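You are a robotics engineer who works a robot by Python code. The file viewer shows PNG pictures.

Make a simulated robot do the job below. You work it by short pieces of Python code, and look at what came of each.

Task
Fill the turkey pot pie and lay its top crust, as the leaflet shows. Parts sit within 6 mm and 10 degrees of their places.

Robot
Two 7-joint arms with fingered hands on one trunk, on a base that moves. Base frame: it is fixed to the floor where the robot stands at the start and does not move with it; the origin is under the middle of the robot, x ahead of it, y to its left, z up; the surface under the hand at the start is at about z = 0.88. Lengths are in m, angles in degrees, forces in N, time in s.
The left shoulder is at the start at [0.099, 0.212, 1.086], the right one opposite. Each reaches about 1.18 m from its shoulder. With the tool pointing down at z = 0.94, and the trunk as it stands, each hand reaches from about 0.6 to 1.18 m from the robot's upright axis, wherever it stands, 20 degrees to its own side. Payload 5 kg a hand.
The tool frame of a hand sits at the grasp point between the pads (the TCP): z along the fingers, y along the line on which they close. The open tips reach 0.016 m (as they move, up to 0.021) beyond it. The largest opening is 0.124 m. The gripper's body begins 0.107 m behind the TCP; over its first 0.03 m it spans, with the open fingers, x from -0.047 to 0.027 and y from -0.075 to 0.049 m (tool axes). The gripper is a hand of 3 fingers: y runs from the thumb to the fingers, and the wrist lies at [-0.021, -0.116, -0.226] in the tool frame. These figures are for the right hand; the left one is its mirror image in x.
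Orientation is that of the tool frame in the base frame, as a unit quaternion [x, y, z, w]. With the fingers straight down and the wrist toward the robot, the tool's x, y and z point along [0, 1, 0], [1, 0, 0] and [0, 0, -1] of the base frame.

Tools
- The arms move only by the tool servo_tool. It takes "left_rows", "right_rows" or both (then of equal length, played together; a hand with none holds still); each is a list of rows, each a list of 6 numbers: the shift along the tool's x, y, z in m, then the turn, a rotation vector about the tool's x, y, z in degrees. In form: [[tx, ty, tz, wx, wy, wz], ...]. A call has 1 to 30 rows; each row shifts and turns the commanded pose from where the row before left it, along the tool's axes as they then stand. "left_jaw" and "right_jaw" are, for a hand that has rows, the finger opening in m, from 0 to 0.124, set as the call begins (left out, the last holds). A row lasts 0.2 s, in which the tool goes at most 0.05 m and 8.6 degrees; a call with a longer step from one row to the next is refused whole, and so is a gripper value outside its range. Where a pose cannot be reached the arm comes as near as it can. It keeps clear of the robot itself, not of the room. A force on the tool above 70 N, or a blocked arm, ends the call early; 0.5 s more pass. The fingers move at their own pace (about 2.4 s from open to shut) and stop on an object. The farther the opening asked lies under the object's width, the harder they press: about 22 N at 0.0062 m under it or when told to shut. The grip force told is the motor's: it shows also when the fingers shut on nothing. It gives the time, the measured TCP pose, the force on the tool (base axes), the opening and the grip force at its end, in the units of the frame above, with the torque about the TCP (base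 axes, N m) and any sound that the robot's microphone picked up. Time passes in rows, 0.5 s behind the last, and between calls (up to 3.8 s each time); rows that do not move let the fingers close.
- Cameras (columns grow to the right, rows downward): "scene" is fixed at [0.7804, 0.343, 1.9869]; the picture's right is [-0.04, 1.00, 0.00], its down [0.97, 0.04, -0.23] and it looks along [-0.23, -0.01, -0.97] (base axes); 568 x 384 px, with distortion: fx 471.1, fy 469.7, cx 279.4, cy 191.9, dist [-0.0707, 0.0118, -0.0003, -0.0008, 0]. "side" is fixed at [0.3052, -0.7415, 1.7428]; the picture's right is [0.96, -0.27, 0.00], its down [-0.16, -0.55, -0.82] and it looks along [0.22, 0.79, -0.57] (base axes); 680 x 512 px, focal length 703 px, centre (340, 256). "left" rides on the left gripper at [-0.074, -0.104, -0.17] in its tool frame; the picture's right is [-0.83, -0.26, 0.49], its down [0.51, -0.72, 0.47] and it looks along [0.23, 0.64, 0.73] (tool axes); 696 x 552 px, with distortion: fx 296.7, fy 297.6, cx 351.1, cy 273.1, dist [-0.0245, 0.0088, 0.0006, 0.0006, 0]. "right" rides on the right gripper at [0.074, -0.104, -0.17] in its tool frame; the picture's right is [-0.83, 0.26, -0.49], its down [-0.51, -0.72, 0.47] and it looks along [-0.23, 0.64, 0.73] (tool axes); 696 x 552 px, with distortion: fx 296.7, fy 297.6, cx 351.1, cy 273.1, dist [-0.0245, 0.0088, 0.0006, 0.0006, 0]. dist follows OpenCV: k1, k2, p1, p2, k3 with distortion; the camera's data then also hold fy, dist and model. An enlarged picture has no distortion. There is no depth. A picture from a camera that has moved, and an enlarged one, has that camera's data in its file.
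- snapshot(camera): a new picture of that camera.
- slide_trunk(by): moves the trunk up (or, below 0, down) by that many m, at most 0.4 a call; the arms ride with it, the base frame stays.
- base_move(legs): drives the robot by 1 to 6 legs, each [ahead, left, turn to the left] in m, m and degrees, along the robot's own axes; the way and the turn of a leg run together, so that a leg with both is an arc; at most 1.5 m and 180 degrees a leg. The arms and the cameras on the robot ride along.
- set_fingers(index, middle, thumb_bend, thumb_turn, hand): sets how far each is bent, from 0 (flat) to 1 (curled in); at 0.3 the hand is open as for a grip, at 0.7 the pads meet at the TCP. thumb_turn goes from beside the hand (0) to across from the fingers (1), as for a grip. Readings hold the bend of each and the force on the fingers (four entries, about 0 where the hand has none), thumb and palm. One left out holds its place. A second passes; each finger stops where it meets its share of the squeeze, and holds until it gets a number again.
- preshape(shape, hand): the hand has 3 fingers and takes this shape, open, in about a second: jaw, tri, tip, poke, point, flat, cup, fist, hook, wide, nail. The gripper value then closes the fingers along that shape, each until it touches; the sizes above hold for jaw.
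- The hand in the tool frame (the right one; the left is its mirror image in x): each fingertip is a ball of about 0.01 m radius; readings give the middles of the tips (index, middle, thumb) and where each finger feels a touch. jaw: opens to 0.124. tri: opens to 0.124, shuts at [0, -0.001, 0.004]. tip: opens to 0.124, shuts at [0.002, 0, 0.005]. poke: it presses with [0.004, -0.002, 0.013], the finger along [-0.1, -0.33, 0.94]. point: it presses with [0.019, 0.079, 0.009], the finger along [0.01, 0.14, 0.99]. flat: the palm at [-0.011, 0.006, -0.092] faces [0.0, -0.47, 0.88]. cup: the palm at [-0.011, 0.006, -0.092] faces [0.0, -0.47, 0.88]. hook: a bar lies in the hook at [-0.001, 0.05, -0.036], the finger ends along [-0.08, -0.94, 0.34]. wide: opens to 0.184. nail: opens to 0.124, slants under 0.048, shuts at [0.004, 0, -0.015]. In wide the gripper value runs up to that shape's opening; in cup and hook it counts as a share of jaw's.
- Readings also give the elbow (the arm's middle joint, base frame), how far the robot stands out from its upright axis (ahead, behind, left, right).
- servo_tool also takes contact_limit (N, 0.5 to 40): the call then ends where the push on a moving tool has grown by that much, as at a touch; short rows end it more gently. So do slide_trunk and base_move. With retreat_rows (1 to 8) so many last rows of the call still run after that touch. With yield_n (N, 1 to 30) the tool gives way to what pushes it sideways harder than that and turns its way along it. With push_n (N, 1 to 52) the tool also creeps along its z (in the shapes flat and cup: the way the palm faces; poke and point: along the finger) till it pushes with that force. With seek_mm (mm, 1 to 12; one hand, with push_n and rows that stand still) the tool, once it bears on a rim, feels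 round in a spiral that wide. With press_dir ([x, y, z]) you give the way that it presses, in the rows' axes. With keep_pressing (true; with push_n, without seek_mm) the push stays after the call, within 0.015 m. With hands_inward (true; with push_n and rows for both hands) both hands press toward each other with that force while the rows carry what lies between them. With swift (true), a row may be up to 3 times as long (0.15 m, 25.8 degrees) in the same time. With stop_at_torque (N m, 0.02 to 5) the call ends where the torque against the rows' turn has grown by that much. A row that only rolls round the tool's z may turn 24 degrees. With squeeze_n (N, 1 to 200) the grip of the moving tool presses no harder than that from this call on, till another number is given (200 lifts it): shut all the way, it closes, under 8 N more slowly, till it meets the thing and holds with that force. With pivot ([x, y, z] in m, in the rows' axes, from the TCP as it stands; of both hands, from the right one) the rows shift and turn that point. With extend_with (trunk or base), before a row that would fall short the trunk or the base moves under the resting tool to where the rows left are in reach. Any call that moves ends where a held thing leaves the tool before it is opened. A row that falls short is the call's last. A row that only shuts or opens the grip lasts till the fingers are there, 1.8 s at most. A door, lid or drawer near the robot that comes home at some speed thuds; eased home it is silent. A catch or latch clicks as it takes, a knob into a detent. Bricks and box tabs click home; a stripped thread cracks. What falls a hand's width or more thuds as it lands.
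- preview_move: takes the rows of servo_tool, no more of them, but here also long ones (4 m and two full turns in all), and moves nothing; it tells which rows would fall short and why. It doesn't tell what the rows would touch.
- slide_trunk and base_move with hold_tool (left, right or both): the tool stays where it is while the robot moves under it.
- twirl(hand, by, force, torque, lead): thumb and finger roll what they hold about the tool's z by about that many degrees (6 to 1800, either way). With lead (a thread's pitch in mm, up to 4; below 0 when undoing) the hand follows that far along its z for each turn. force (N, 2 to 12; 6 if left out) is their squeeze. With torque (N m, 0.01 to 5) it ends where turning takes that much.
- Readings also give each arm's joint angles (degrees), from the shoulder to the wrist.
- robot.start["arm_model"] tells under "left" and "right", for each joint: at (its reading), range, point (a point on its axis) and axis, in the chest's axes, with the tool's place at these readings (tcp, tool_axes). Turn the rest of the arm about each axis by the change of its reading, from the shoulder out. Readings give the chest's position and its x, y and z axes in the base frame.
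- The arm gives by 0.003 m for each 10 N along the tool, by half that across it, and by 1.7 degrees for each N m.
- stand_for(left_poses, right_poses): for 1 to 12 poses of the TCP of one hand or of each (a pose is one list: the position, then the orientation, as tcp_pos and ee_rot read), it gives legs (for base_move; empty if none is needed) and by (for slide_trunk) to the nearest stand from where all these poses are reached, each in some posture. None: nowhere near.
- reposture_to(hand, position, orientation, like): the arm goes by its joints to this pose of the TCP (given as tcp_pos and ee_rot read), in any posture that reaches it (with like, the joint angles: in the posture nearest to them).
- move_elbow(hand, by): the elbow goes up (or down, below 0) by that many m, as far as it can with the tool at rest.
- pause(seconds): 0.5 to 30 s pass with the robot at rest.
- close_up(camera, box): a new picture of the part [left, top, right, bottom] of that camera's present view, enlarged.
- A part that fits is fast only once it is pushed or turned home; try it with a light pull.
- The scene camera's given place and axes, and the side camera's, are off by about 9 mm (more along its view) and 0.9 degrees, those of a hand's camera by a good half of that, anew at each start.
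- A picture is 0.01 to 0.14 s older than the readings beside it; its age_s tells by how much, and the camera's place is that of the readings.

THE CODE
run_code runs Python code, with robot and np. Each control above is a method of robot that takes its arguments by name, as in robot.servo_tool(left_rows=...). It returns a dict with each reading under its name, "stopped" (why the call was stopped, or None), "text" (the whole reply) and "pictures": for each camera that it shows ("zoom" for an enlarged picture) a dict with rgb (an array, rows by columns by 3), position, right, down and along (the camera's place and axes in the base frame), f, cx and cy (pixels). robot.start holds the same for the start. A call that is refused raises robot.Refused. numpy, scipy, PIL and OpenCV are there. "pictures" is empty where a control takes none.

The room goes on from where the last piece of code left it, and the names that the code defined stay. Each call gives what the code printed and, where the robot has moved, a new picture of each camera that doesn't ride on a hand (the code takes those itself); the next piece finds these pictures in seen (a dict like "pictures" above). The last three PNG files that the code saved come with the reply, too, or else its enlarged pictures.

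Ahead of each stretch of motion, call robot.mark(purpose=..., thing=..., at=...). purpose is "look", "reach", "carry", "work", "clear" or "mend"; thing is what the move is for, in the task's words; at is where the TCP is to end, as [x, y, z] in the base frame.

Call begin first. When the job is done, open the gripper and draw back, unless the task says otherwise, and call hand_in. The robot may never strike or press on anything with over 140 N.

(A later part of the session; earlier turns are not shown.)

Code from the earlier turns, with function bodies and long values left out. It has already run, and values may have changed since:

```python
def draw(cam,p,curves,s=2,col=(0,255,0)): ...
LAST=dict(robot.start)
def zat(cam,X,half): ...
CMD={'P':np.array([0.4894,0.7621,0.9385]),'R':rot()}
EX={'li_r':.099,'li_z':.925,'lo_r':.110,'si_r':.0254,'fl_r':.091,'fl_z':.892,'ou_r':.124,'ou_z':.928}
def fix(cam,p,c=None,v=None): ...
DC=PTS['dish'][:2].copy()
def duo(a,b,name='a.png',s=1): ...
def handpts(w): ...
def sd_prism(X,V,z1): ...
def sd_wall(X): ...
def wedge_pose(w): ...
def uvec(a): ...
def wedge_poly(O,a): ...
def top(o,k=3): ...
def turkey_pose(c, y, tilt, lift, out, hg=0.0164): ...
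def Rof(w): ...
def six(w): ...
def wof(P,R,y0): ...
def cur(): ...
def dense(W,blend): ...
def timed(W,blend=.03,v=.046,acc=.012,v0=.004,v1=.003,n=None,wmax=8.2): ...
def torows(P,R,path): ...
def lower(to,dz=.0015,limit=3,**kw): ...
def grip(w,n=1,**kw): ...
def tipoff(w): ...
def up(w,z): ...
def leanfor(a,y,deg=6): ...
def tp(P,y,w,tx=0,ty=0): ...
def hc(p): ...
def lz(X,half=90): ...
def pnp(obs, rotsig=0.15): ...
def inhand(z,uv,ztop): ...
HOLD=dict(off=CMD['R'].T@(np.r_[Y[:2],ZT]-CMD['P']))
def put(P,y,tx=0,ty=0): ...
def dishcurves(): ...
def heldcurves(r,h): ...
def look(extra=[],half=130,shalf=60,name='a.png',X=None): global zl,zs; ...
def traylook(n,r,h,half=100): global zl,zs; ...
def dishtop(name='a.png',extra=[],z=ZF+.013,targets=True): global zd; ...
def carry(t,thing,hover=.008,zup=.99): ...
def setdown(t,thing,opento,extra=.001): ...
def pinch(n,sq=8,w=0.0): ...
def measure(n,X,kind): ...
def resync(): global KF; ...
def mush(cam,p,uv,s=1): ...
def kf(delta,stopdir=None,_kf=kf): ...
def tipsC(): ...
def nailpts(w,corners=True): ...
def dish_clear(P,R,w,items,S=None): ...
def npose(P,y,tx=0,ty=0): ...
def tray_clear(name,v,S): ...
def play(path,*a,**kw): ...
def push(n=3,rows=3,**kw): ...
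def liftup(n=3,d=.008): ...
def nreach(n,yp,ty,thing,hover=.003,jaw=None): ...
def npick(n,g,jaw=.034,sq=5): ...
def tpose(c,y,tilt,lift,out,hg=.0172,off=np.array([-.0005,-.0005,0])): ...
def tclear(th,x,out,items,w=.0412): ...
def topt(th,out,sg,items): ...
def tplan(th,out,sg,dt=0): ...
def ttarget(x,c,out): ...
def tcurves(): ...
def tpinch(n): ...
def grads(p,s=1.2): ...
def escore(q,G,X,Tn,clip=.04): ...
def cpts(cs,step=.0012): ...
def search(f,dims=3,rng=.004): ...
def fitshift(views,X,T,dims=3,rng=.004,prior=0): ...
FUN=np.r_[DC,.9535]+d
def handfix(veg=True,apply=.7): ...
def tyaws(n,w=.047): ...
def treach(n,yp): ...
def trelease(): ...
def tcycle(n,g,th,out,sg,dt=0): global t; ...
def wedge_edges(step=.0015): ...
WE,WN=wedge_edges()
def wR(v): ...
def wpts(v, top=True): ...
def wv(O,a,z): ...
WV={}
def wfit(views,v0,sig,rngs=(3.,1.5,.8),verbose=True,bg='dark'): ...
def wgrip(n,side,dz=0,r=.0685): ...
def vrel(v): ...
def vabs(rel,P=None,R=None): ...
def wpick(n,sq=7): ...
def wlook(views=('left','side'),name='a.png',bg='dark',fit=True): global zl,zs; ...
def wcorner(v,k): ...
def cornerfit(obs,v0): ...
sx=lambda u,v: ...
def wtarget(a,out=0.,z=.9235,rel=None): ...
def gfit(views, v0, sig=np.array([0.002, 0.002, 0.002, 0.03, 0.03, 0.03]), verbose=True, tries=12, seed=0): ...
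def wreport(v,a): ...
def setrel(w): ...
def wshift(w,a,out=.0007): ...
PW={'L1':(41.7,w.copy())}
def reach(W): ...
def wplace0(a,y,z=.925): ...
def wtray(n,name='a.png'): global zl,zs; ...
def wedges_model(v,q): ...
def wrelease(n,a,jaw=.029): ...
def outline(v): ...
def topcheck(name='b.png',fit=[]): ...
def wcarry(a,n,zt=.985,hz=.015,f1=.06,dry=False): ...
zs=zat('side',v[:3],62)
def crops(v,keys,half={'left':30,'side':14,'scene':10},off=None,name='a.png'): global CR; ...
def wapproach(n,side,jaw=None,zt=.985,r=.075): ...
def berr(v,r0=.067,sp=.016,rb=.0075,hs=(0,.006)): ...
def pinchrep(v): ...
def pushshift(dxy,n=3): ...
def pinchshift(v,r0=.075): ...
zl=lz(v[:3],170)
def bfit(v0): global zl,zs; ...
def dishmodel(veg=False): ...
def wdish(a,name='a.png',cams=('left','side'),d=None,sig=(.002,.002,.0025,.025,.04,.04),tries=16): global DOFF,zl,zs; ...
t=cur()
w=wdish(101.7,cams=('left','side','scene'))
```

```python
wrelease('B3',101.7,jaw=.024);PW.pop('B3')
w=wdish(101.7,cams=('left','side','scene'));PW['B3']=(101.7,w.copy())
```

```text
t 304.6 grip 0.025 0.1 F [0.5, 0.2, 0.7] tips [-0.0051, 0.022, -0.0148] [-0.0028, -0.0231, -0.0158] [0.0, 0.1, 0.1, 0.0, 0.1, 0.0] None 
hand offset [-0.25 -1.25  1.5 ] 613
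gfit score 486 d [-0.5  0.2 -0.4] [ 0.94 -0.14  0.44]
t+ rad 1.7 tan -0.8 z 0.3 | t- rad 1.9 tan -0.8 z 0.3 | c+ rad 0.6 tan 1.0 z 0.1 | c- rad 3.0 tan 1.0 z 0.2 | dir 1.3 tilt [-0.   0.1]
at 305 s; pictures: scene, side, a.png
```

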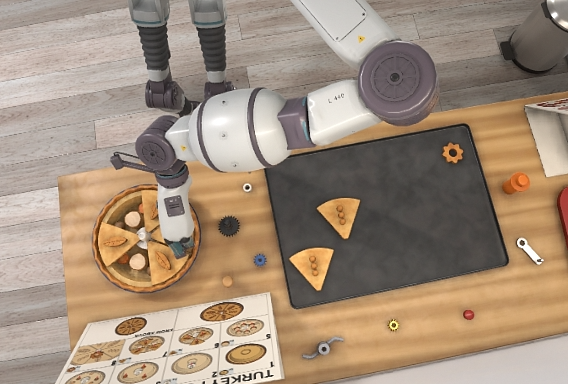

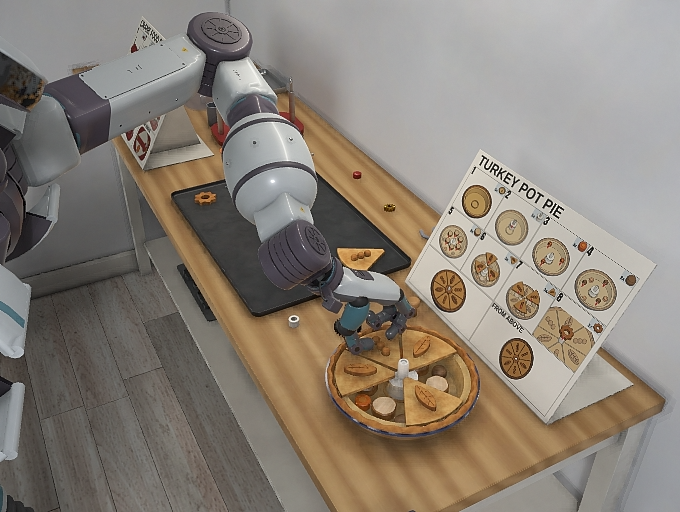

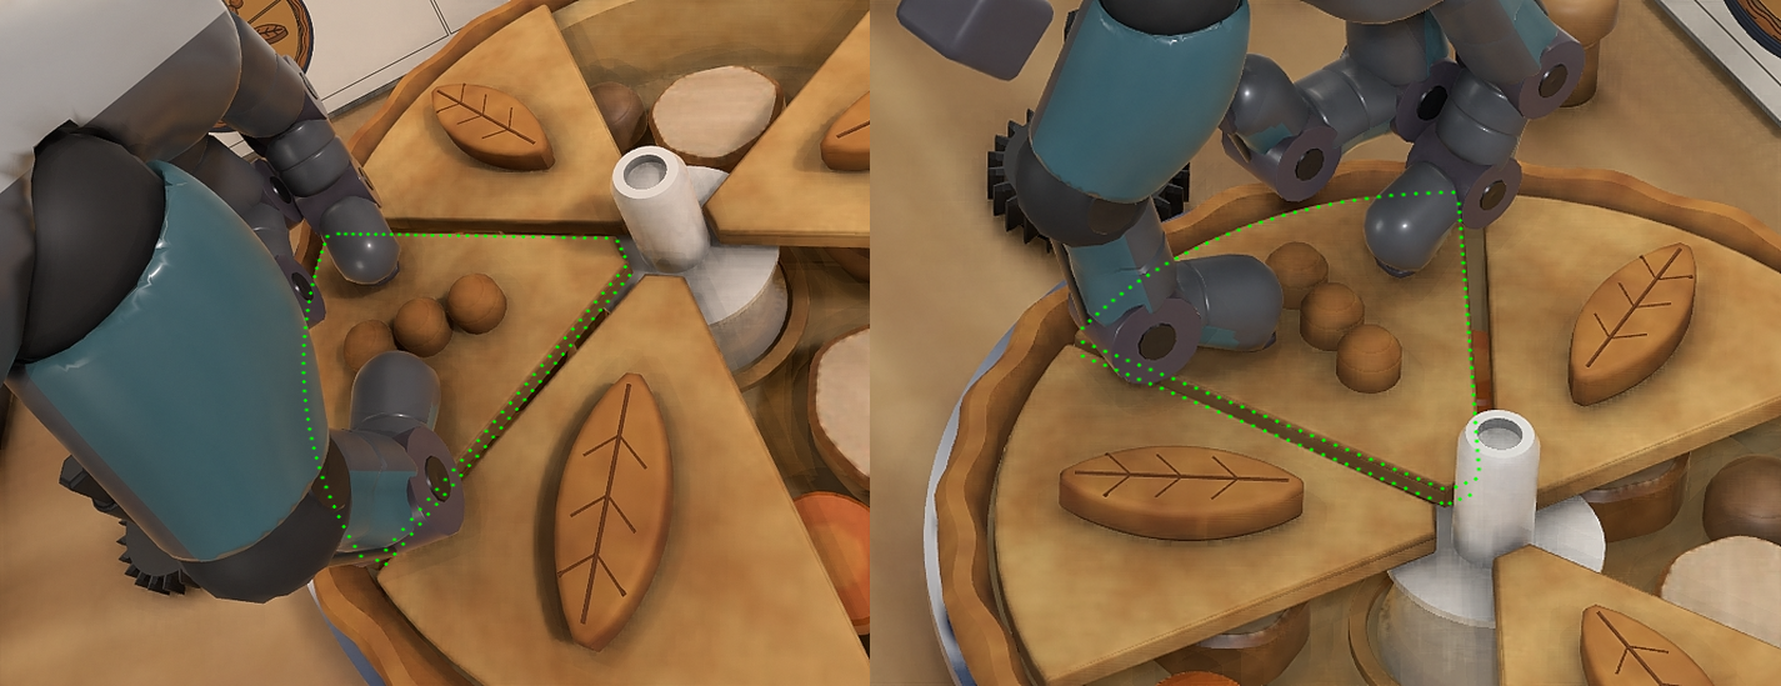

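```python
g=wapproach('B1',1,zt=.99,r=.0745)
v=wtray('B1');pinchrep(v);topcheck(fit=['L1','L2','L3','B3'])
```

```text
t 308.6 rows 18 err [ 0.8 -0.5  1.4 -0.1  0.1 -0.1 -0.5 -0.3  0.4 -0.2  0.1 -0.1] cmd [  0.5598   0.4663   0.9108 -77.6448  -0.0038  -0.0098] F [0.7, 0.7, -0.4] w 0.0253 g 0.1 q [ 122.   83. -119.  101.  126.  -56.  -77.] elb [0.15 0.68 1.28] 
wfit n [136] med 0.03 d [-0.1  0.4  0.3] [0.09 0.   0.  ]
index r 76.0 lat 23.6 h 34.2
thumb r 73.6 lat -21.5 h 35.2
L1 t+ rad 1.3 tan -0.7 z 0.3 | t- rad 1.4 tan -0.7 z 0.3 | c+ rad 0.8 tan 0.1 z 0.3 | c- rad 1.8 tan 0.1 z 0.3 | dir 0.5 tilt [-0. -0.]
L2 t+ rad 0.8 tan -0.0 z 0.1 | t- rad 0.8 tan -0.0 z 0.0 | c+ rad 0.8 tan 0.0 z 0.1 | c- rad 0.8 tan 0.0 z -0.1 | dir 0.0 tilt [0.1 0. ]
L3 t+ rad -0.0 tan -0.2 z 0.2 | t- rad 0.1 tan -0.2 z 0.2 | c+ rad -0.5 tan 0.6 z 0.2 | c- rad 0.5 tan 0.6 z 0.2 | dir 0.5 tilt [-0.  0.]
B3 t+ rad 1.3 tan -0.2 z 0.3 | t- rad 1.4 tan -0.2 z 0.3 | c+ rad 0.8 tan 0.8 z 0.3 | c- rad 2.0 tan 0.8 z 0.2 | dir 0.6 tilt [ 0.1 -0. ]
at 309 s; pictures: scene, side, a.png, b.png
```

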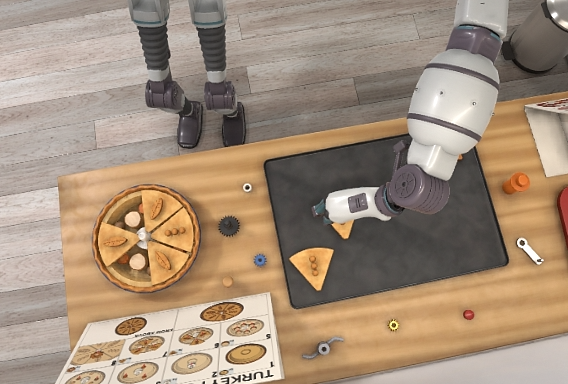

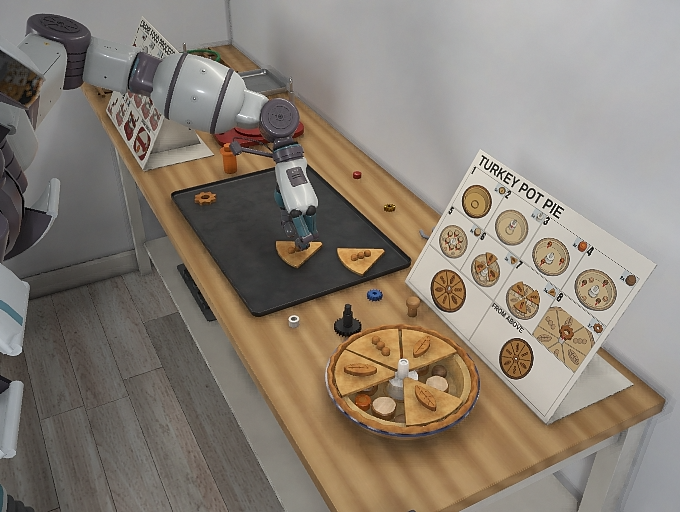

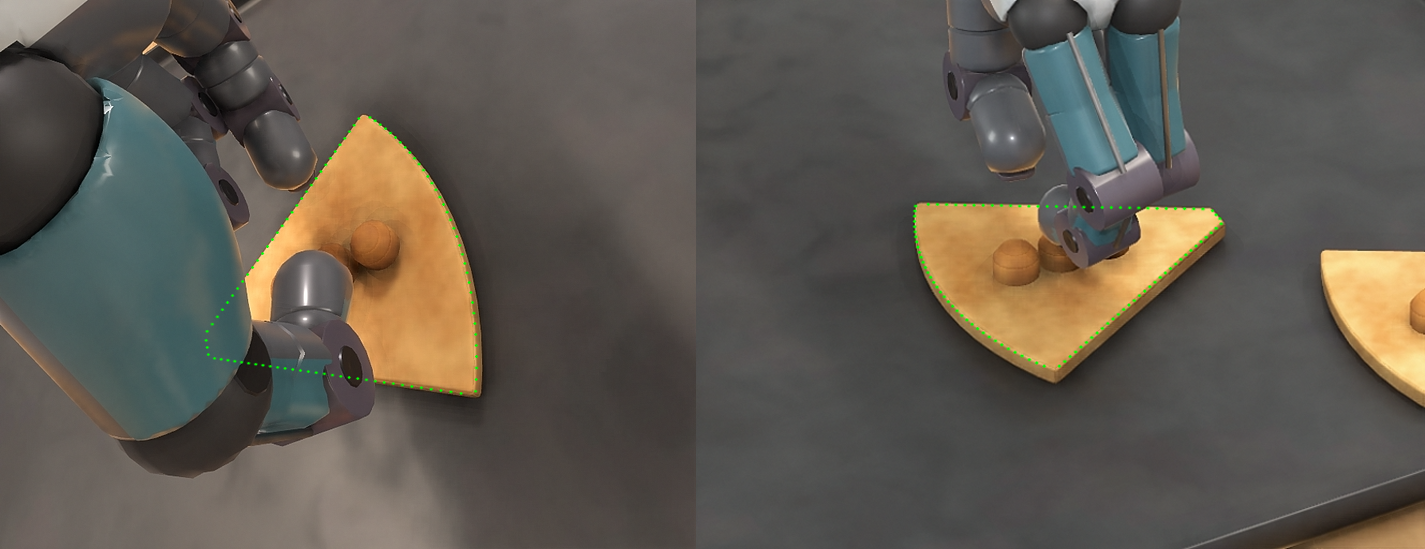

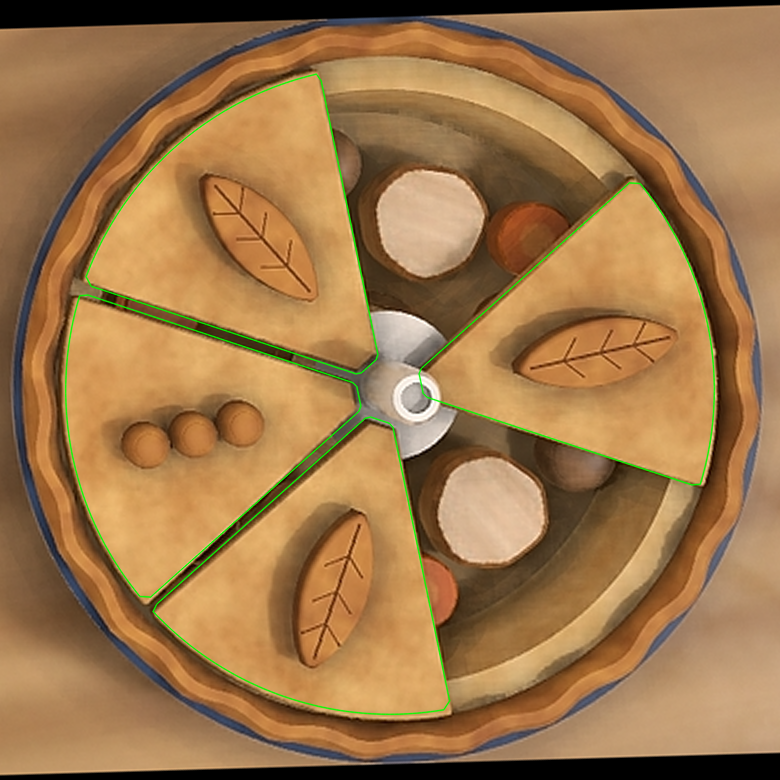

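```python
rel=HOLD['rel'];print('notch in tool frame last time',rel[0]+rel[1]@np.array([.007,0,.005+.005]))
t=up(g,g[2]+.004);t[:2]+=(v-WV['B1'])[:2]*.3
r=lower(t,dz=.004,limit=4)
v=wtray('B1');pinchrep(v);print(pinchshift(v))
```

```text
notch in tool frame last time [-0.00233823 -0.00121213 -0.00658433]
t 310.2 rows 6 err [ 0.5  0.   0.5 -0.1  0.1 -0.1 -0.2 -0.6  0.9 -0.2  0.  -0.1] cmd [  0.5597   0.4665   0.8907 -77.6456  -0.0071  -0.0062] F [0.3, -0.1, 0.3] w 0.0253 g 0.1 q [ 120.   82. -119.  100.  127.  -54.  -79.] elb [0.16 0.68 1.29] 
wfit n [95] med 0.03 d [-0.5 -0.4 -0.5] [ 0.11 -0.    0.  ]
index r 75.5 lat 22.9 h 14.8
thumb r 73.1 lat -22.2 h 15.8
[-0.0008229  -0.00083259]
at 310 s; pictures: scene, side, a.png
```

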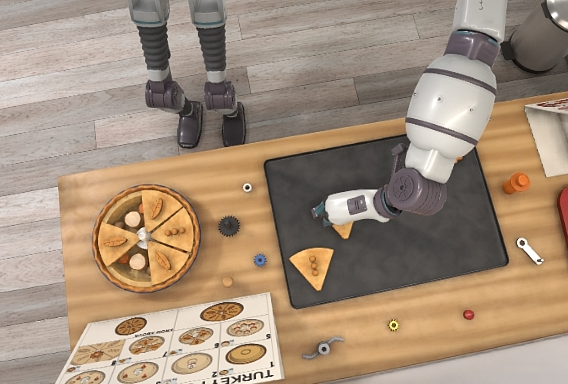

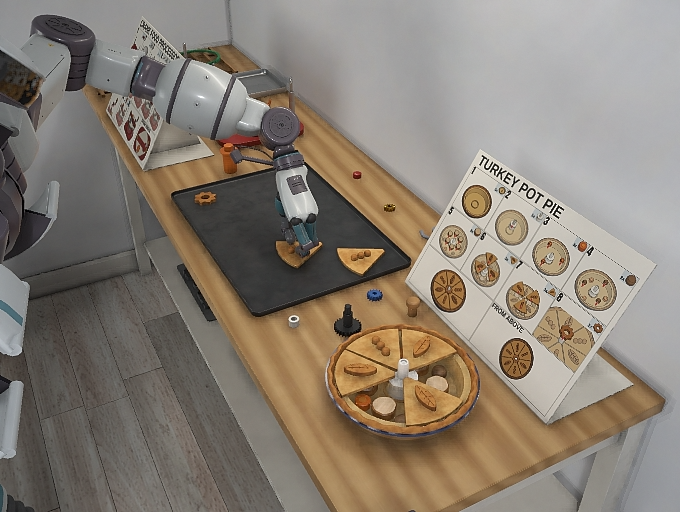

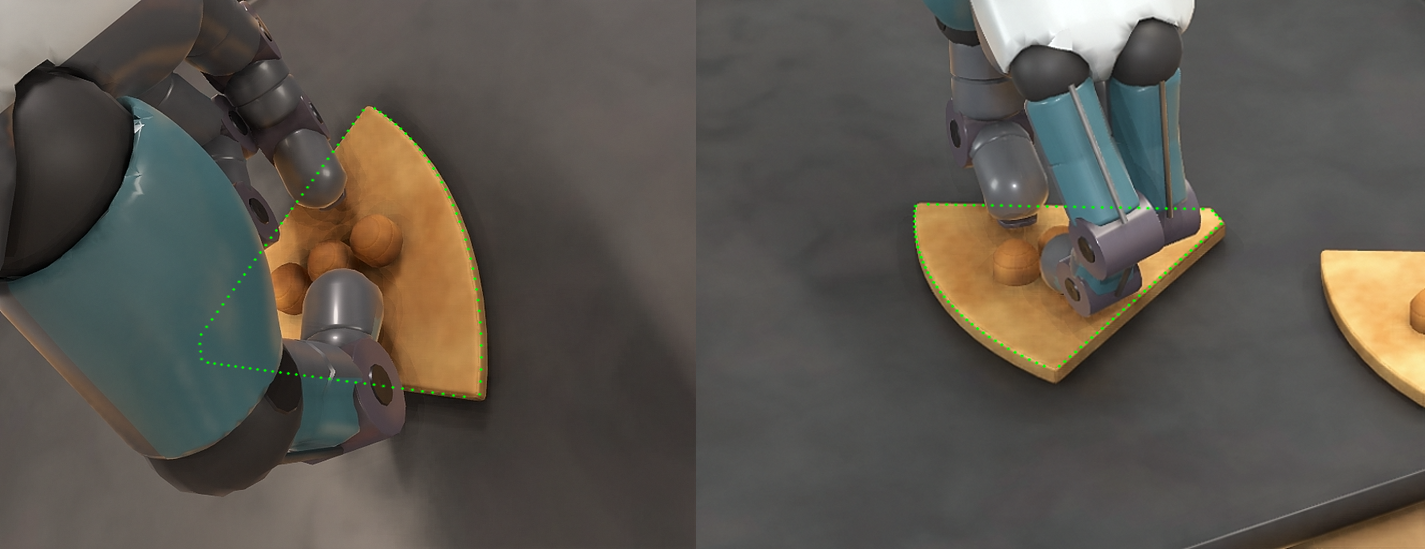

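```python
def pinchshift(v,r0=.075):
    X=CMD['P']+CMD['R']@np.array([-.0027,-.0013,-.012]);return v[:2]+(r0-.068)*uvec(np.degrees(v[3]))-X[:2]
def bpick(n,a,v):
    print(pinchshift(v));pushshift(pinchshift(v))
    r=push(3,rows=1,left_jaw=0.0,squeeze_n=5)
    v=wtray(n);pinchrep(v);HOLD['rel']=vrel(v)
    assert .002<r['left_grip_width']<.008,r['left_grip_width']
    robot.mark(purpose='carry',thing='berry crust wedge',at=[*map(float,wtarget(a)[:3])])
    r=liftup();assert not r['stopped']
    v=bfit(vabs(HOLD['rel']));v=bfit(v);duo(draw('left',zl,[wpts(v)[::2]],1),draw('side',zs,[wpts(v)[::2]],1));return v
v=bpick('B1',221.7,v)
```

```text
[-0.00184253 -0.00085118]
t 311.2 [0.5584, 0.466, 0.8872] [0.1, 0.0, 0.1, 0.0, 0.0, 0.0] None
t 313.2 push tcp [0.5582, 0.4658, 0.887] dz -0.2 w 0.0054 5.2 F [-0.6, 0.3, 3.1] None tips [-0.0056, 0.0108, -0.0144] [-0.0026, -0.0173, -0.016] [5.0, 0.1, 0.0, 0.0, 5.0, 0.1] [[-0.0057, 0.0032, -0.0085], None, [-0.0066, -0.0091, -0.0055]]  []
wfit n [100] med 0.03 d [-0.4  0.4  0.1] [-3.56 -0.    0.  ]
index r 77.4 lat 13.5 h 10.7
thumb r 76.1 lat -14.8 h 12.3
t 314.3 rows 3 err [ 0.4  0.9 -1.4  0.  -0.1  0.1 -1.7  0.5 -1.7 -0.2 -0.1 -0.1] cmd [  0.5578   0.4657   0.9109 -77.6555  -0.0245  -0.0031] F [0.1, 0.7, -1.2] w 0.0044 g 4.7 q [ 120.   83. -118.  102.  126.  -56.  -77.] elb [0.15 0.68 1.28] 
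  tips [-0.0055, 0.0108, -0.0144] [-0.0026, -0.0173, -0.016] [4.2, 0.0, 0.0, 0.0, 3.8, 0.0] [[-0.0069, 0.0041, -0.008], None, [-0.0059, -0.011, -0.0062]]
wfit n [93, 114] med 0.11 d [ 0.5 -0.2 -2.1] [-0.17 -1.93  0.24]
[0.5624 0.4684 0.9075] [-171.37   -1.92    0.25]
wfit n [90, 110] med 0.11 d [ 0.  -0.  -0.1] [-0.02  0.    0.01]
[0.5624 0.4684 0.9074] [-171.39   -1.92    0.26]
at 314 s; pictures: scene, side, a.png
```

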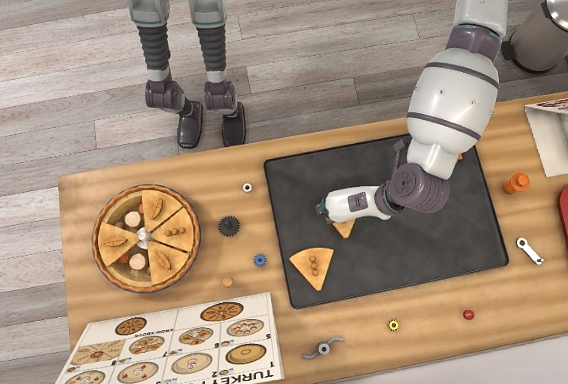

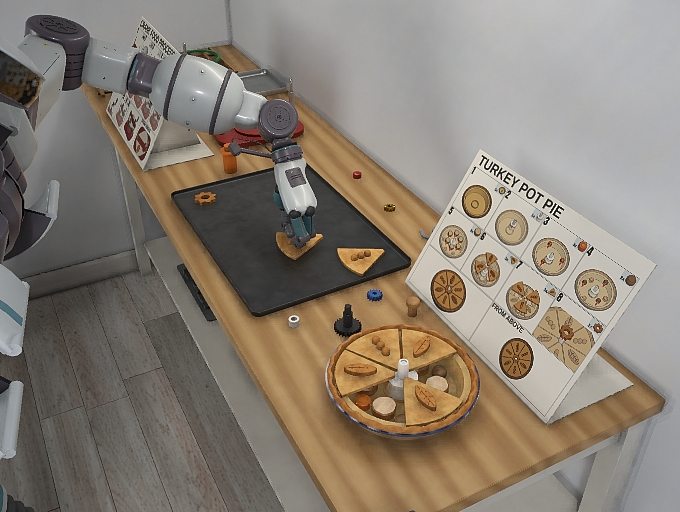

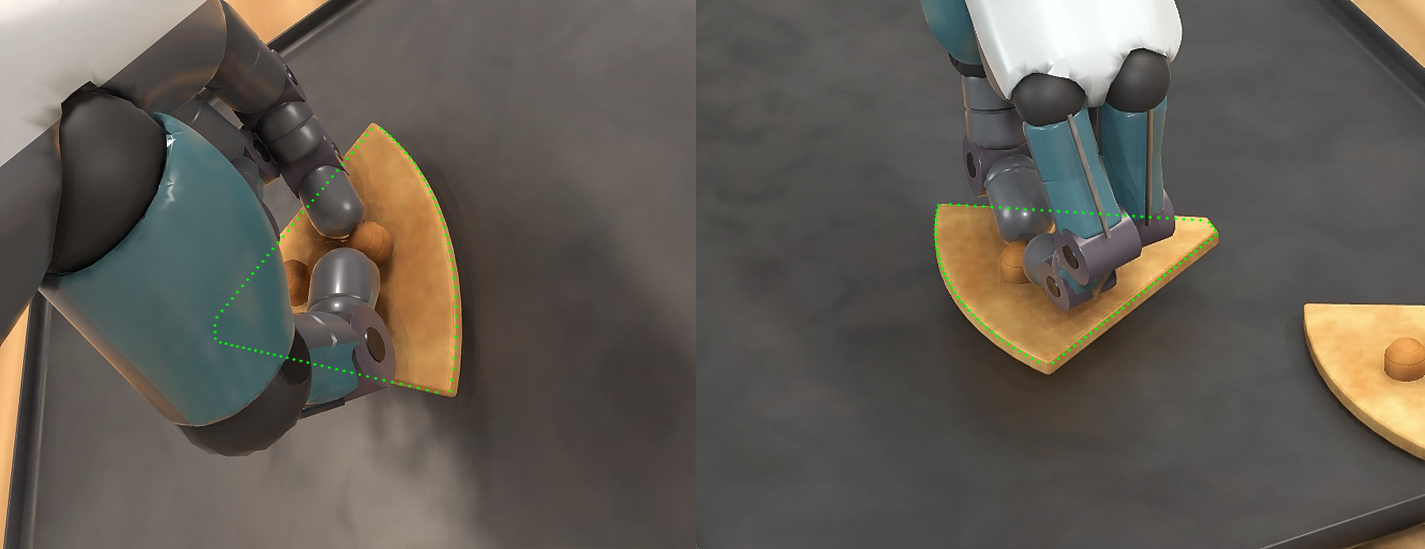

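```python
HOLD['rel']=vrel(v);print(wtarget(221.7))
r=wcarry(221.7,'B1',hz=.018,zt=.988)
w=wdish(221.7,cams=('left','side','scene'))
```

```text
[  0.58085735  -0.02656008   0.92705599 -44.56600112  -1.92346325  -0.38551694]
t 318.3 rows 18 err [ 1.5  0.4  0.  -0.2 -0.3 -0.3  1.4 -0.1  0.5 -0.1 -0.3 -0.3] cmd [  0.5781  -0.0292   0.9452 -44.5654  -1.945   -0.3793] F [-0.1, 0.0, -0.7] w 0.0044 g 5.3 q [ 114.   40. -110.  126.   47.  -48.   59.] elb [0.45 0.49 1.29] 
hand offset [-0.  -0.5 -0.5] 451
gfit score 441 d [0.2 0.1 1.2] [-0.15  1.23  0.73]
t+ rad 4.0 tan 0.6 z 19.7 | t- rad 4.0 tan 0.6 z 19.5 | c+ rad 4.1 tan 0.4 z 19.7 | c- rad 3.8 tan 0.4 z 17.4 | dir -0.1 tilt [1.2 0.7]
at 318 s; pictures: scene, side, a.png
```

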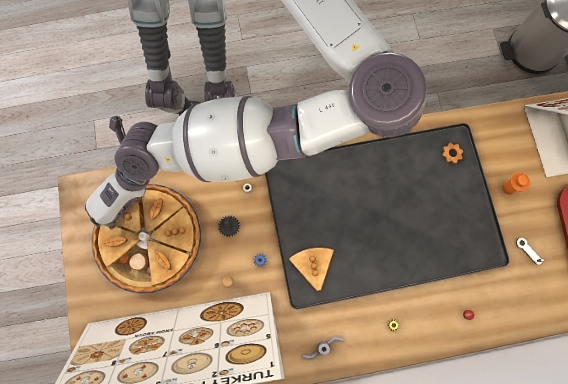

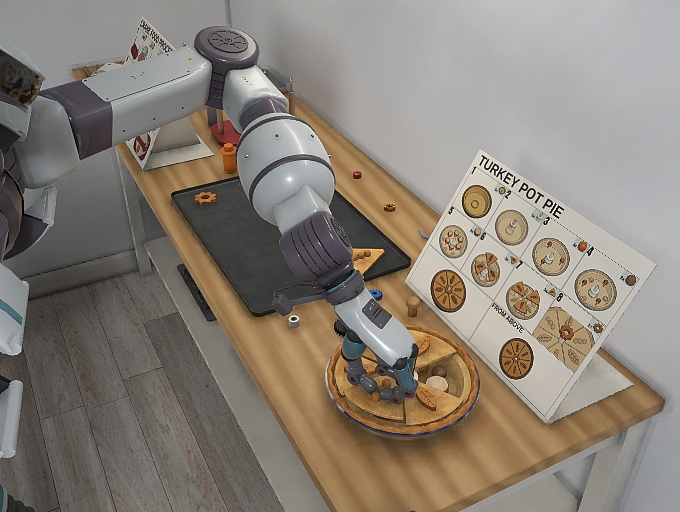

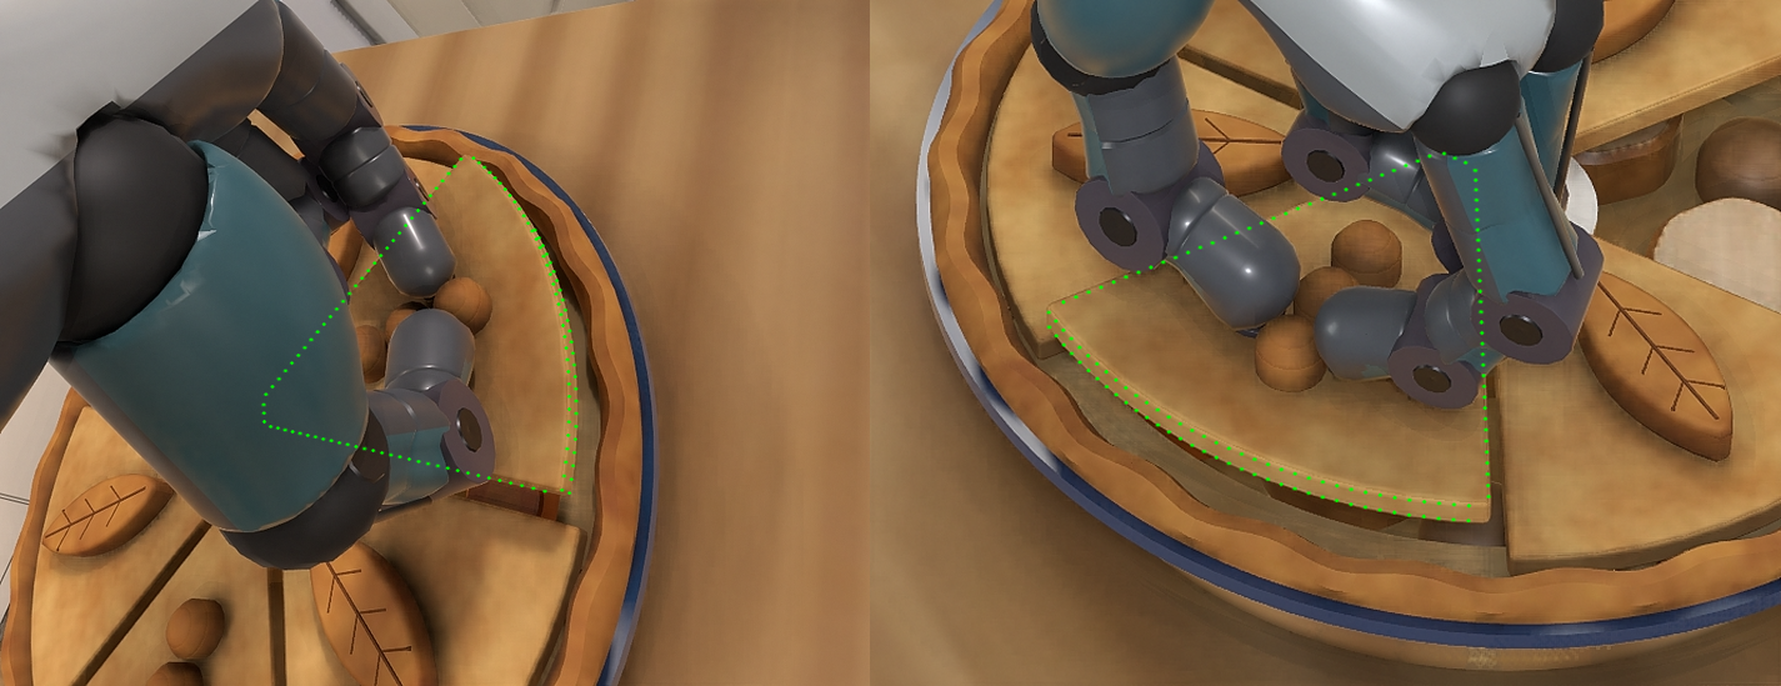

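```python
setrel(w)
t=wtarget(221.7,out=.0008,z=.9235+.0065);t[:2]+=DOFF[:2]*.7;t[2]+=DOFF[2]*.3;print(t,cur())
r=lower(t,dz=.0018,limit=2.5)
w=wdish(221.7,cams=('left','side','scene'))
```

```text
[  0.58011591  -0.02690998   0.93252477 -44.40285151  -0.64909984  -1.03202258] [  0.57808425  -0.0291961    0.94520737 -44.56544982  -1.94502758  -0.37928394]
t 320.3 rows 8 err [ 1.3 -1.6 -0.8 -0.  -0.3 -0.1  1.7 -0.1  1.8 -0.1 -0.4 -0.2] cmd [  0.5803  -0.027    0.9327 -44.3975  -0.6688  -1.0214] F [0.1, 0.2, 0.7] w 0.0044 g 4.9 q [ 114.   40. -110.  124.   48.  -48.   58.] elb [0.45 0.49 1.29] 
hand offset [-0.5  0.5 -0. ] 474
gfit score 459 d [ 0.3 -0.3 -0.6] [-0.05 -0.11  0.15]
t+ rad 0.5 tan -0.2 z 6.4 | t- rad 0.5 tan -0.2 z 6.4 | c+ rad 0.5 tan -0.3 z 6.1 | c- rad 0.4 tan -0.3 z 6.2 | dir -0.0 tilt [-0.1  0.2]
at 320 s; pictures: scene, side, a.png
```

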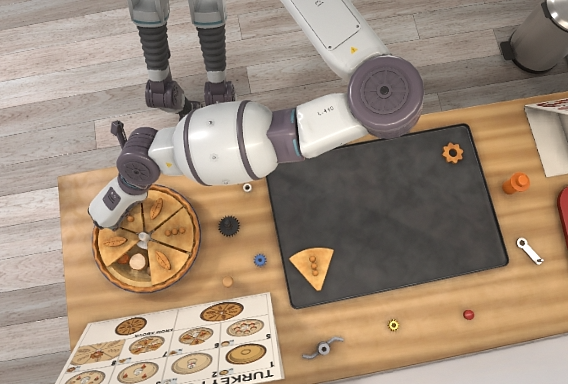

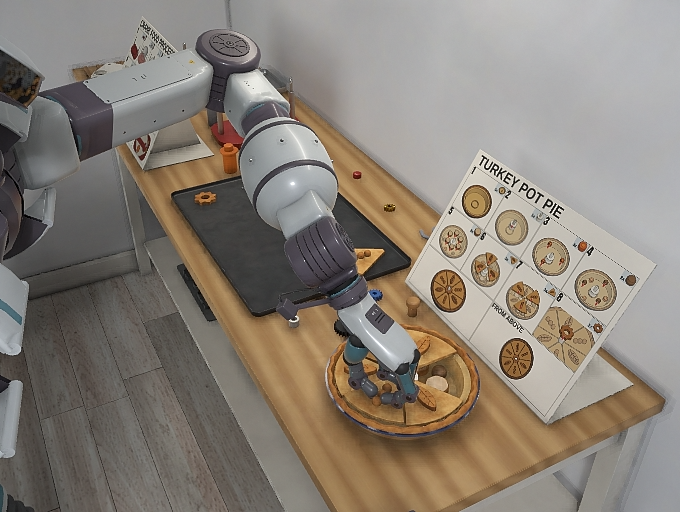

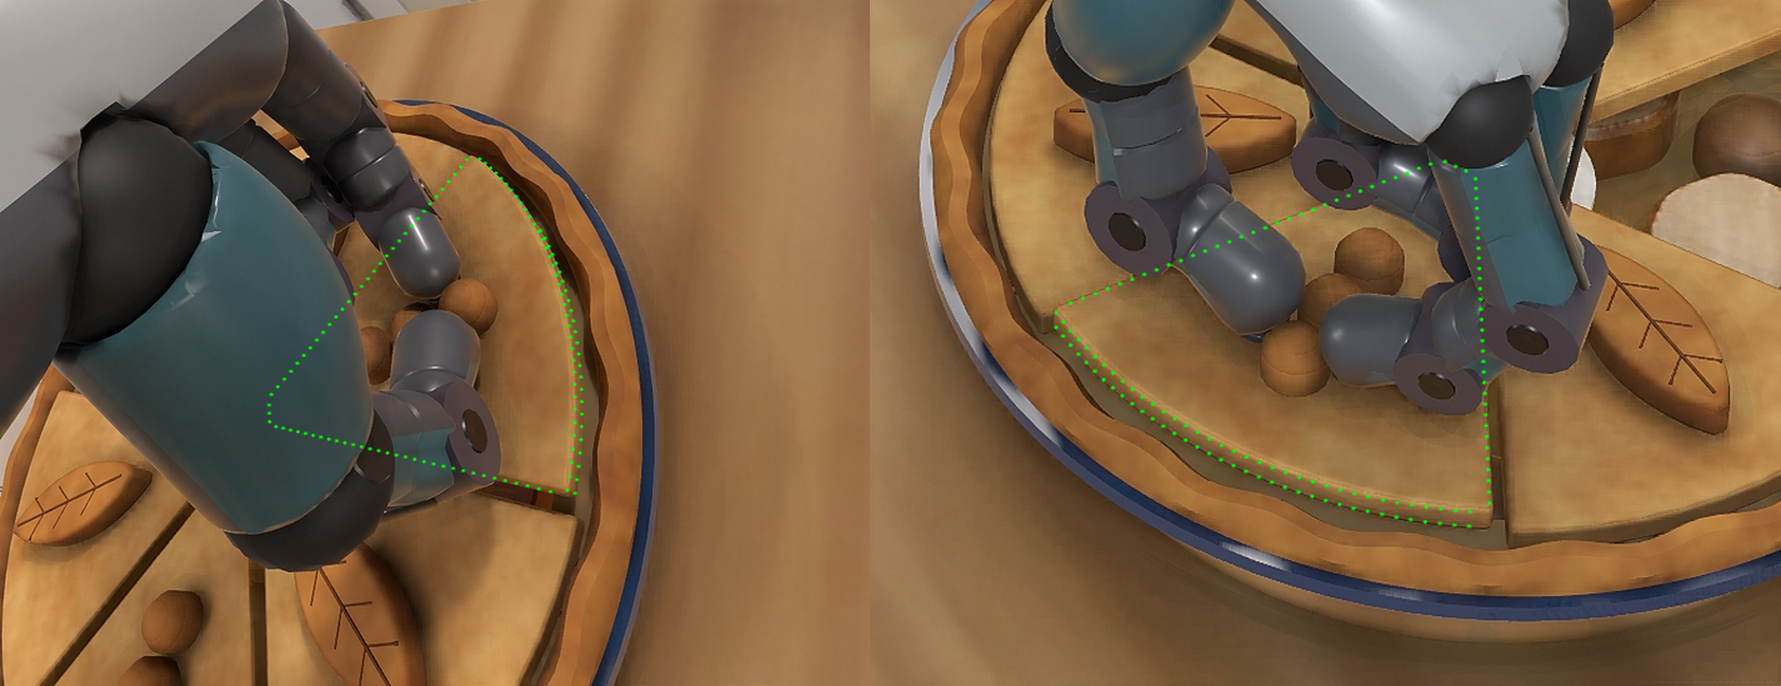

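```python
setrel(w);t=cur();t[:2]+=wshift(w,221.7,out=.0005)*.7;t[2]-=w[2]-.9235+.002;print(t)
r=lower(t,dz=.0012,limit=2.2)
w=wdish(221.7,cams=('left','side','scene'))
```

```text
[  0.58044487  -0.02718395   0.92444012 -44.39752141  -0.66884888  -1.02137036]
t 322.3 rows 7 err [ 2.   0.9  0.7 -0.  -0.3 -0.1 -1.1  0.3  1.4 -0.1 -0.2 -0.2] cmd [  0.5805  -0.0271   0.9257 -44.4021  -0.6849  -1.0153] F [0.3, -0.5, 0.6] w 0.0049 g 5.0 q [ 113.   40. -110.  124.   47.  -48.   58.] elb [0.45 0.49 1.28] STOP stopped in row 7 (left hand): the force on the tool changed 
hand offset [-0.75 -0.25  0.75] 492
gfit score 464 d [-0.5  0.1  0.8] [ 0.93 -0.14 -0.64]
t+ rad 1.3 tan -1.0 z 0.3 | t- rad 1.4 tan -1.0 z 0.4 | c+ rad 0.5 tan 0.3 z 0.8 | c- rad 2.2 tan 0.3 z 1.2 | dir 0.9 tilt [-0.2 -0.5]
at 322 s; pictures: scene, side, a.png
```

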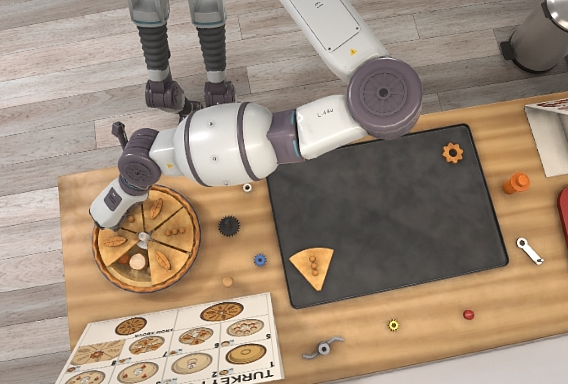

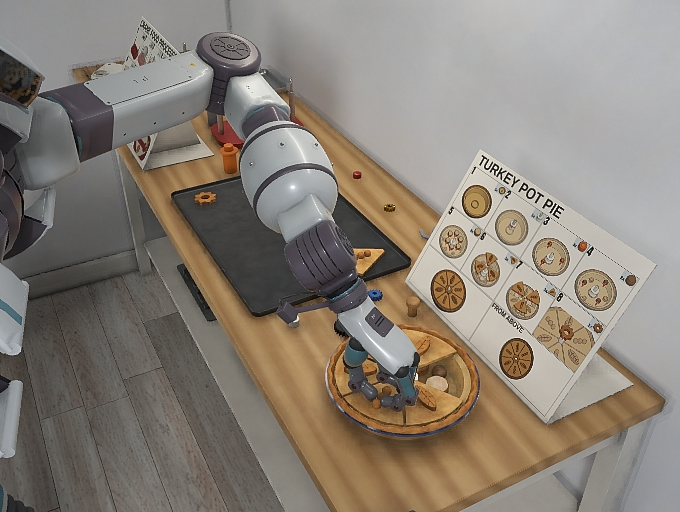

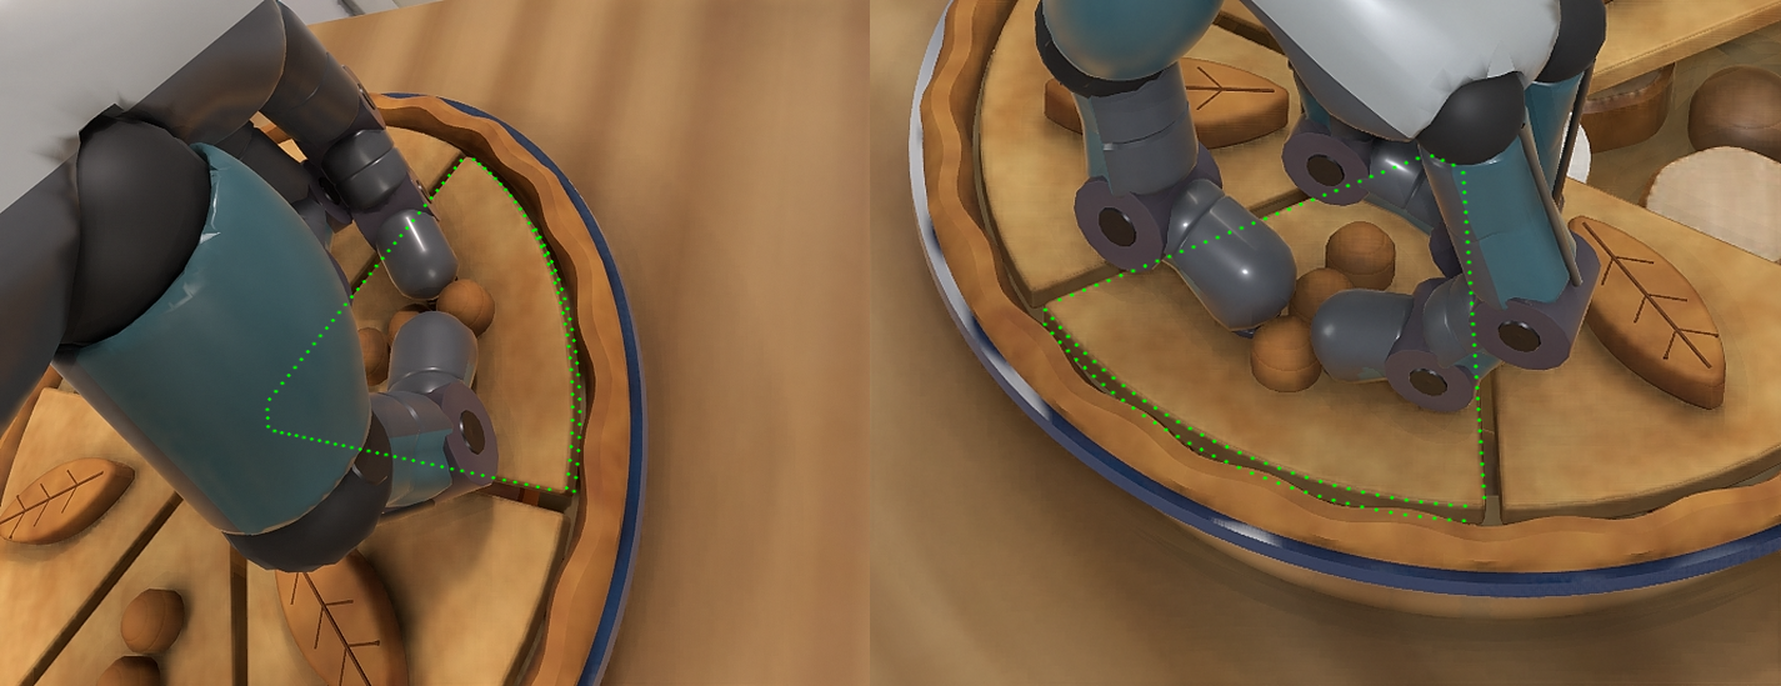

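```python
wrelease('B1',221.7,jaw=.024)
assert LAST['left_grip_width']>.021
g=wapproach('B2',1,zt=.99,r=.0762)
v=wtray('B2');pinchrep(v);topcheck(fit=['L2','L3','B1'])
```

```text
t 323.7 grip 0.0244 0.0 F [0.6, -0.8, 0.3] tips [-0.0045, 0.0219, -0.0146] [-0.0028, -0.0232, -0.016] [0.0, 0.1, 0.0, 0.1, 0.1, 0.0] None 
t 327.6 rows 17 err [ 0.5 -0.6  0.3  0.1  0.1 -0.  -0.9 -0.3  1.5 -0.   0.1 -0.1] cmd [  0.6786   0.4037   0.9109 -77.2407   0.0099  -0.0052] F [0.8, -0.6, 0.7] w 0.024 g 0.0 q [ 112.   68. -108.   89.  128.  -55.  -73.] elb [0.27 0.64 1.28] 
wfit n [120] med 0.03 d [-0.4  0.4  0.5] [0.16 0.   0.  ]
index r 76.9 lat 23.7 h 33.8
thumb r 75.0 lat -21.4 h 35.2
L2 t+ rad 0.9 tan -0.2 z 0.0 | t- rad 1.0 tan -0.2 z 0.0 | c+ rad 0.9 tan -0.1 z 0.1 | c- rad 1.0 tan -0.1 z -0.0 | dir 0.1 tilt [ 0.1 -0. ]
L3 t+ rad -0.1 tan -0.1 z 0.2 | t- rad -0.1 tan -0.1 z 0.2 | c+ rad -0.4 tan 0.4 z 0.2 | c- rad 0.2 tan 0.4 z 0.2 | dir 0.3 tilt [-0.  0.]
B1 t+ rad 0.3 tan -1.6 z 0.1 | t- rad 0.3 tan -1.6 z 0.1 | c+ rad -0.0 tan -1.1 z 0.3 | c- rad 0.5 tan -1.1 z 0.1 | dir 0.3 tilt [ 0.1 -0.1]
at 328 s; pictures: scene, side, a.png, b.png
```

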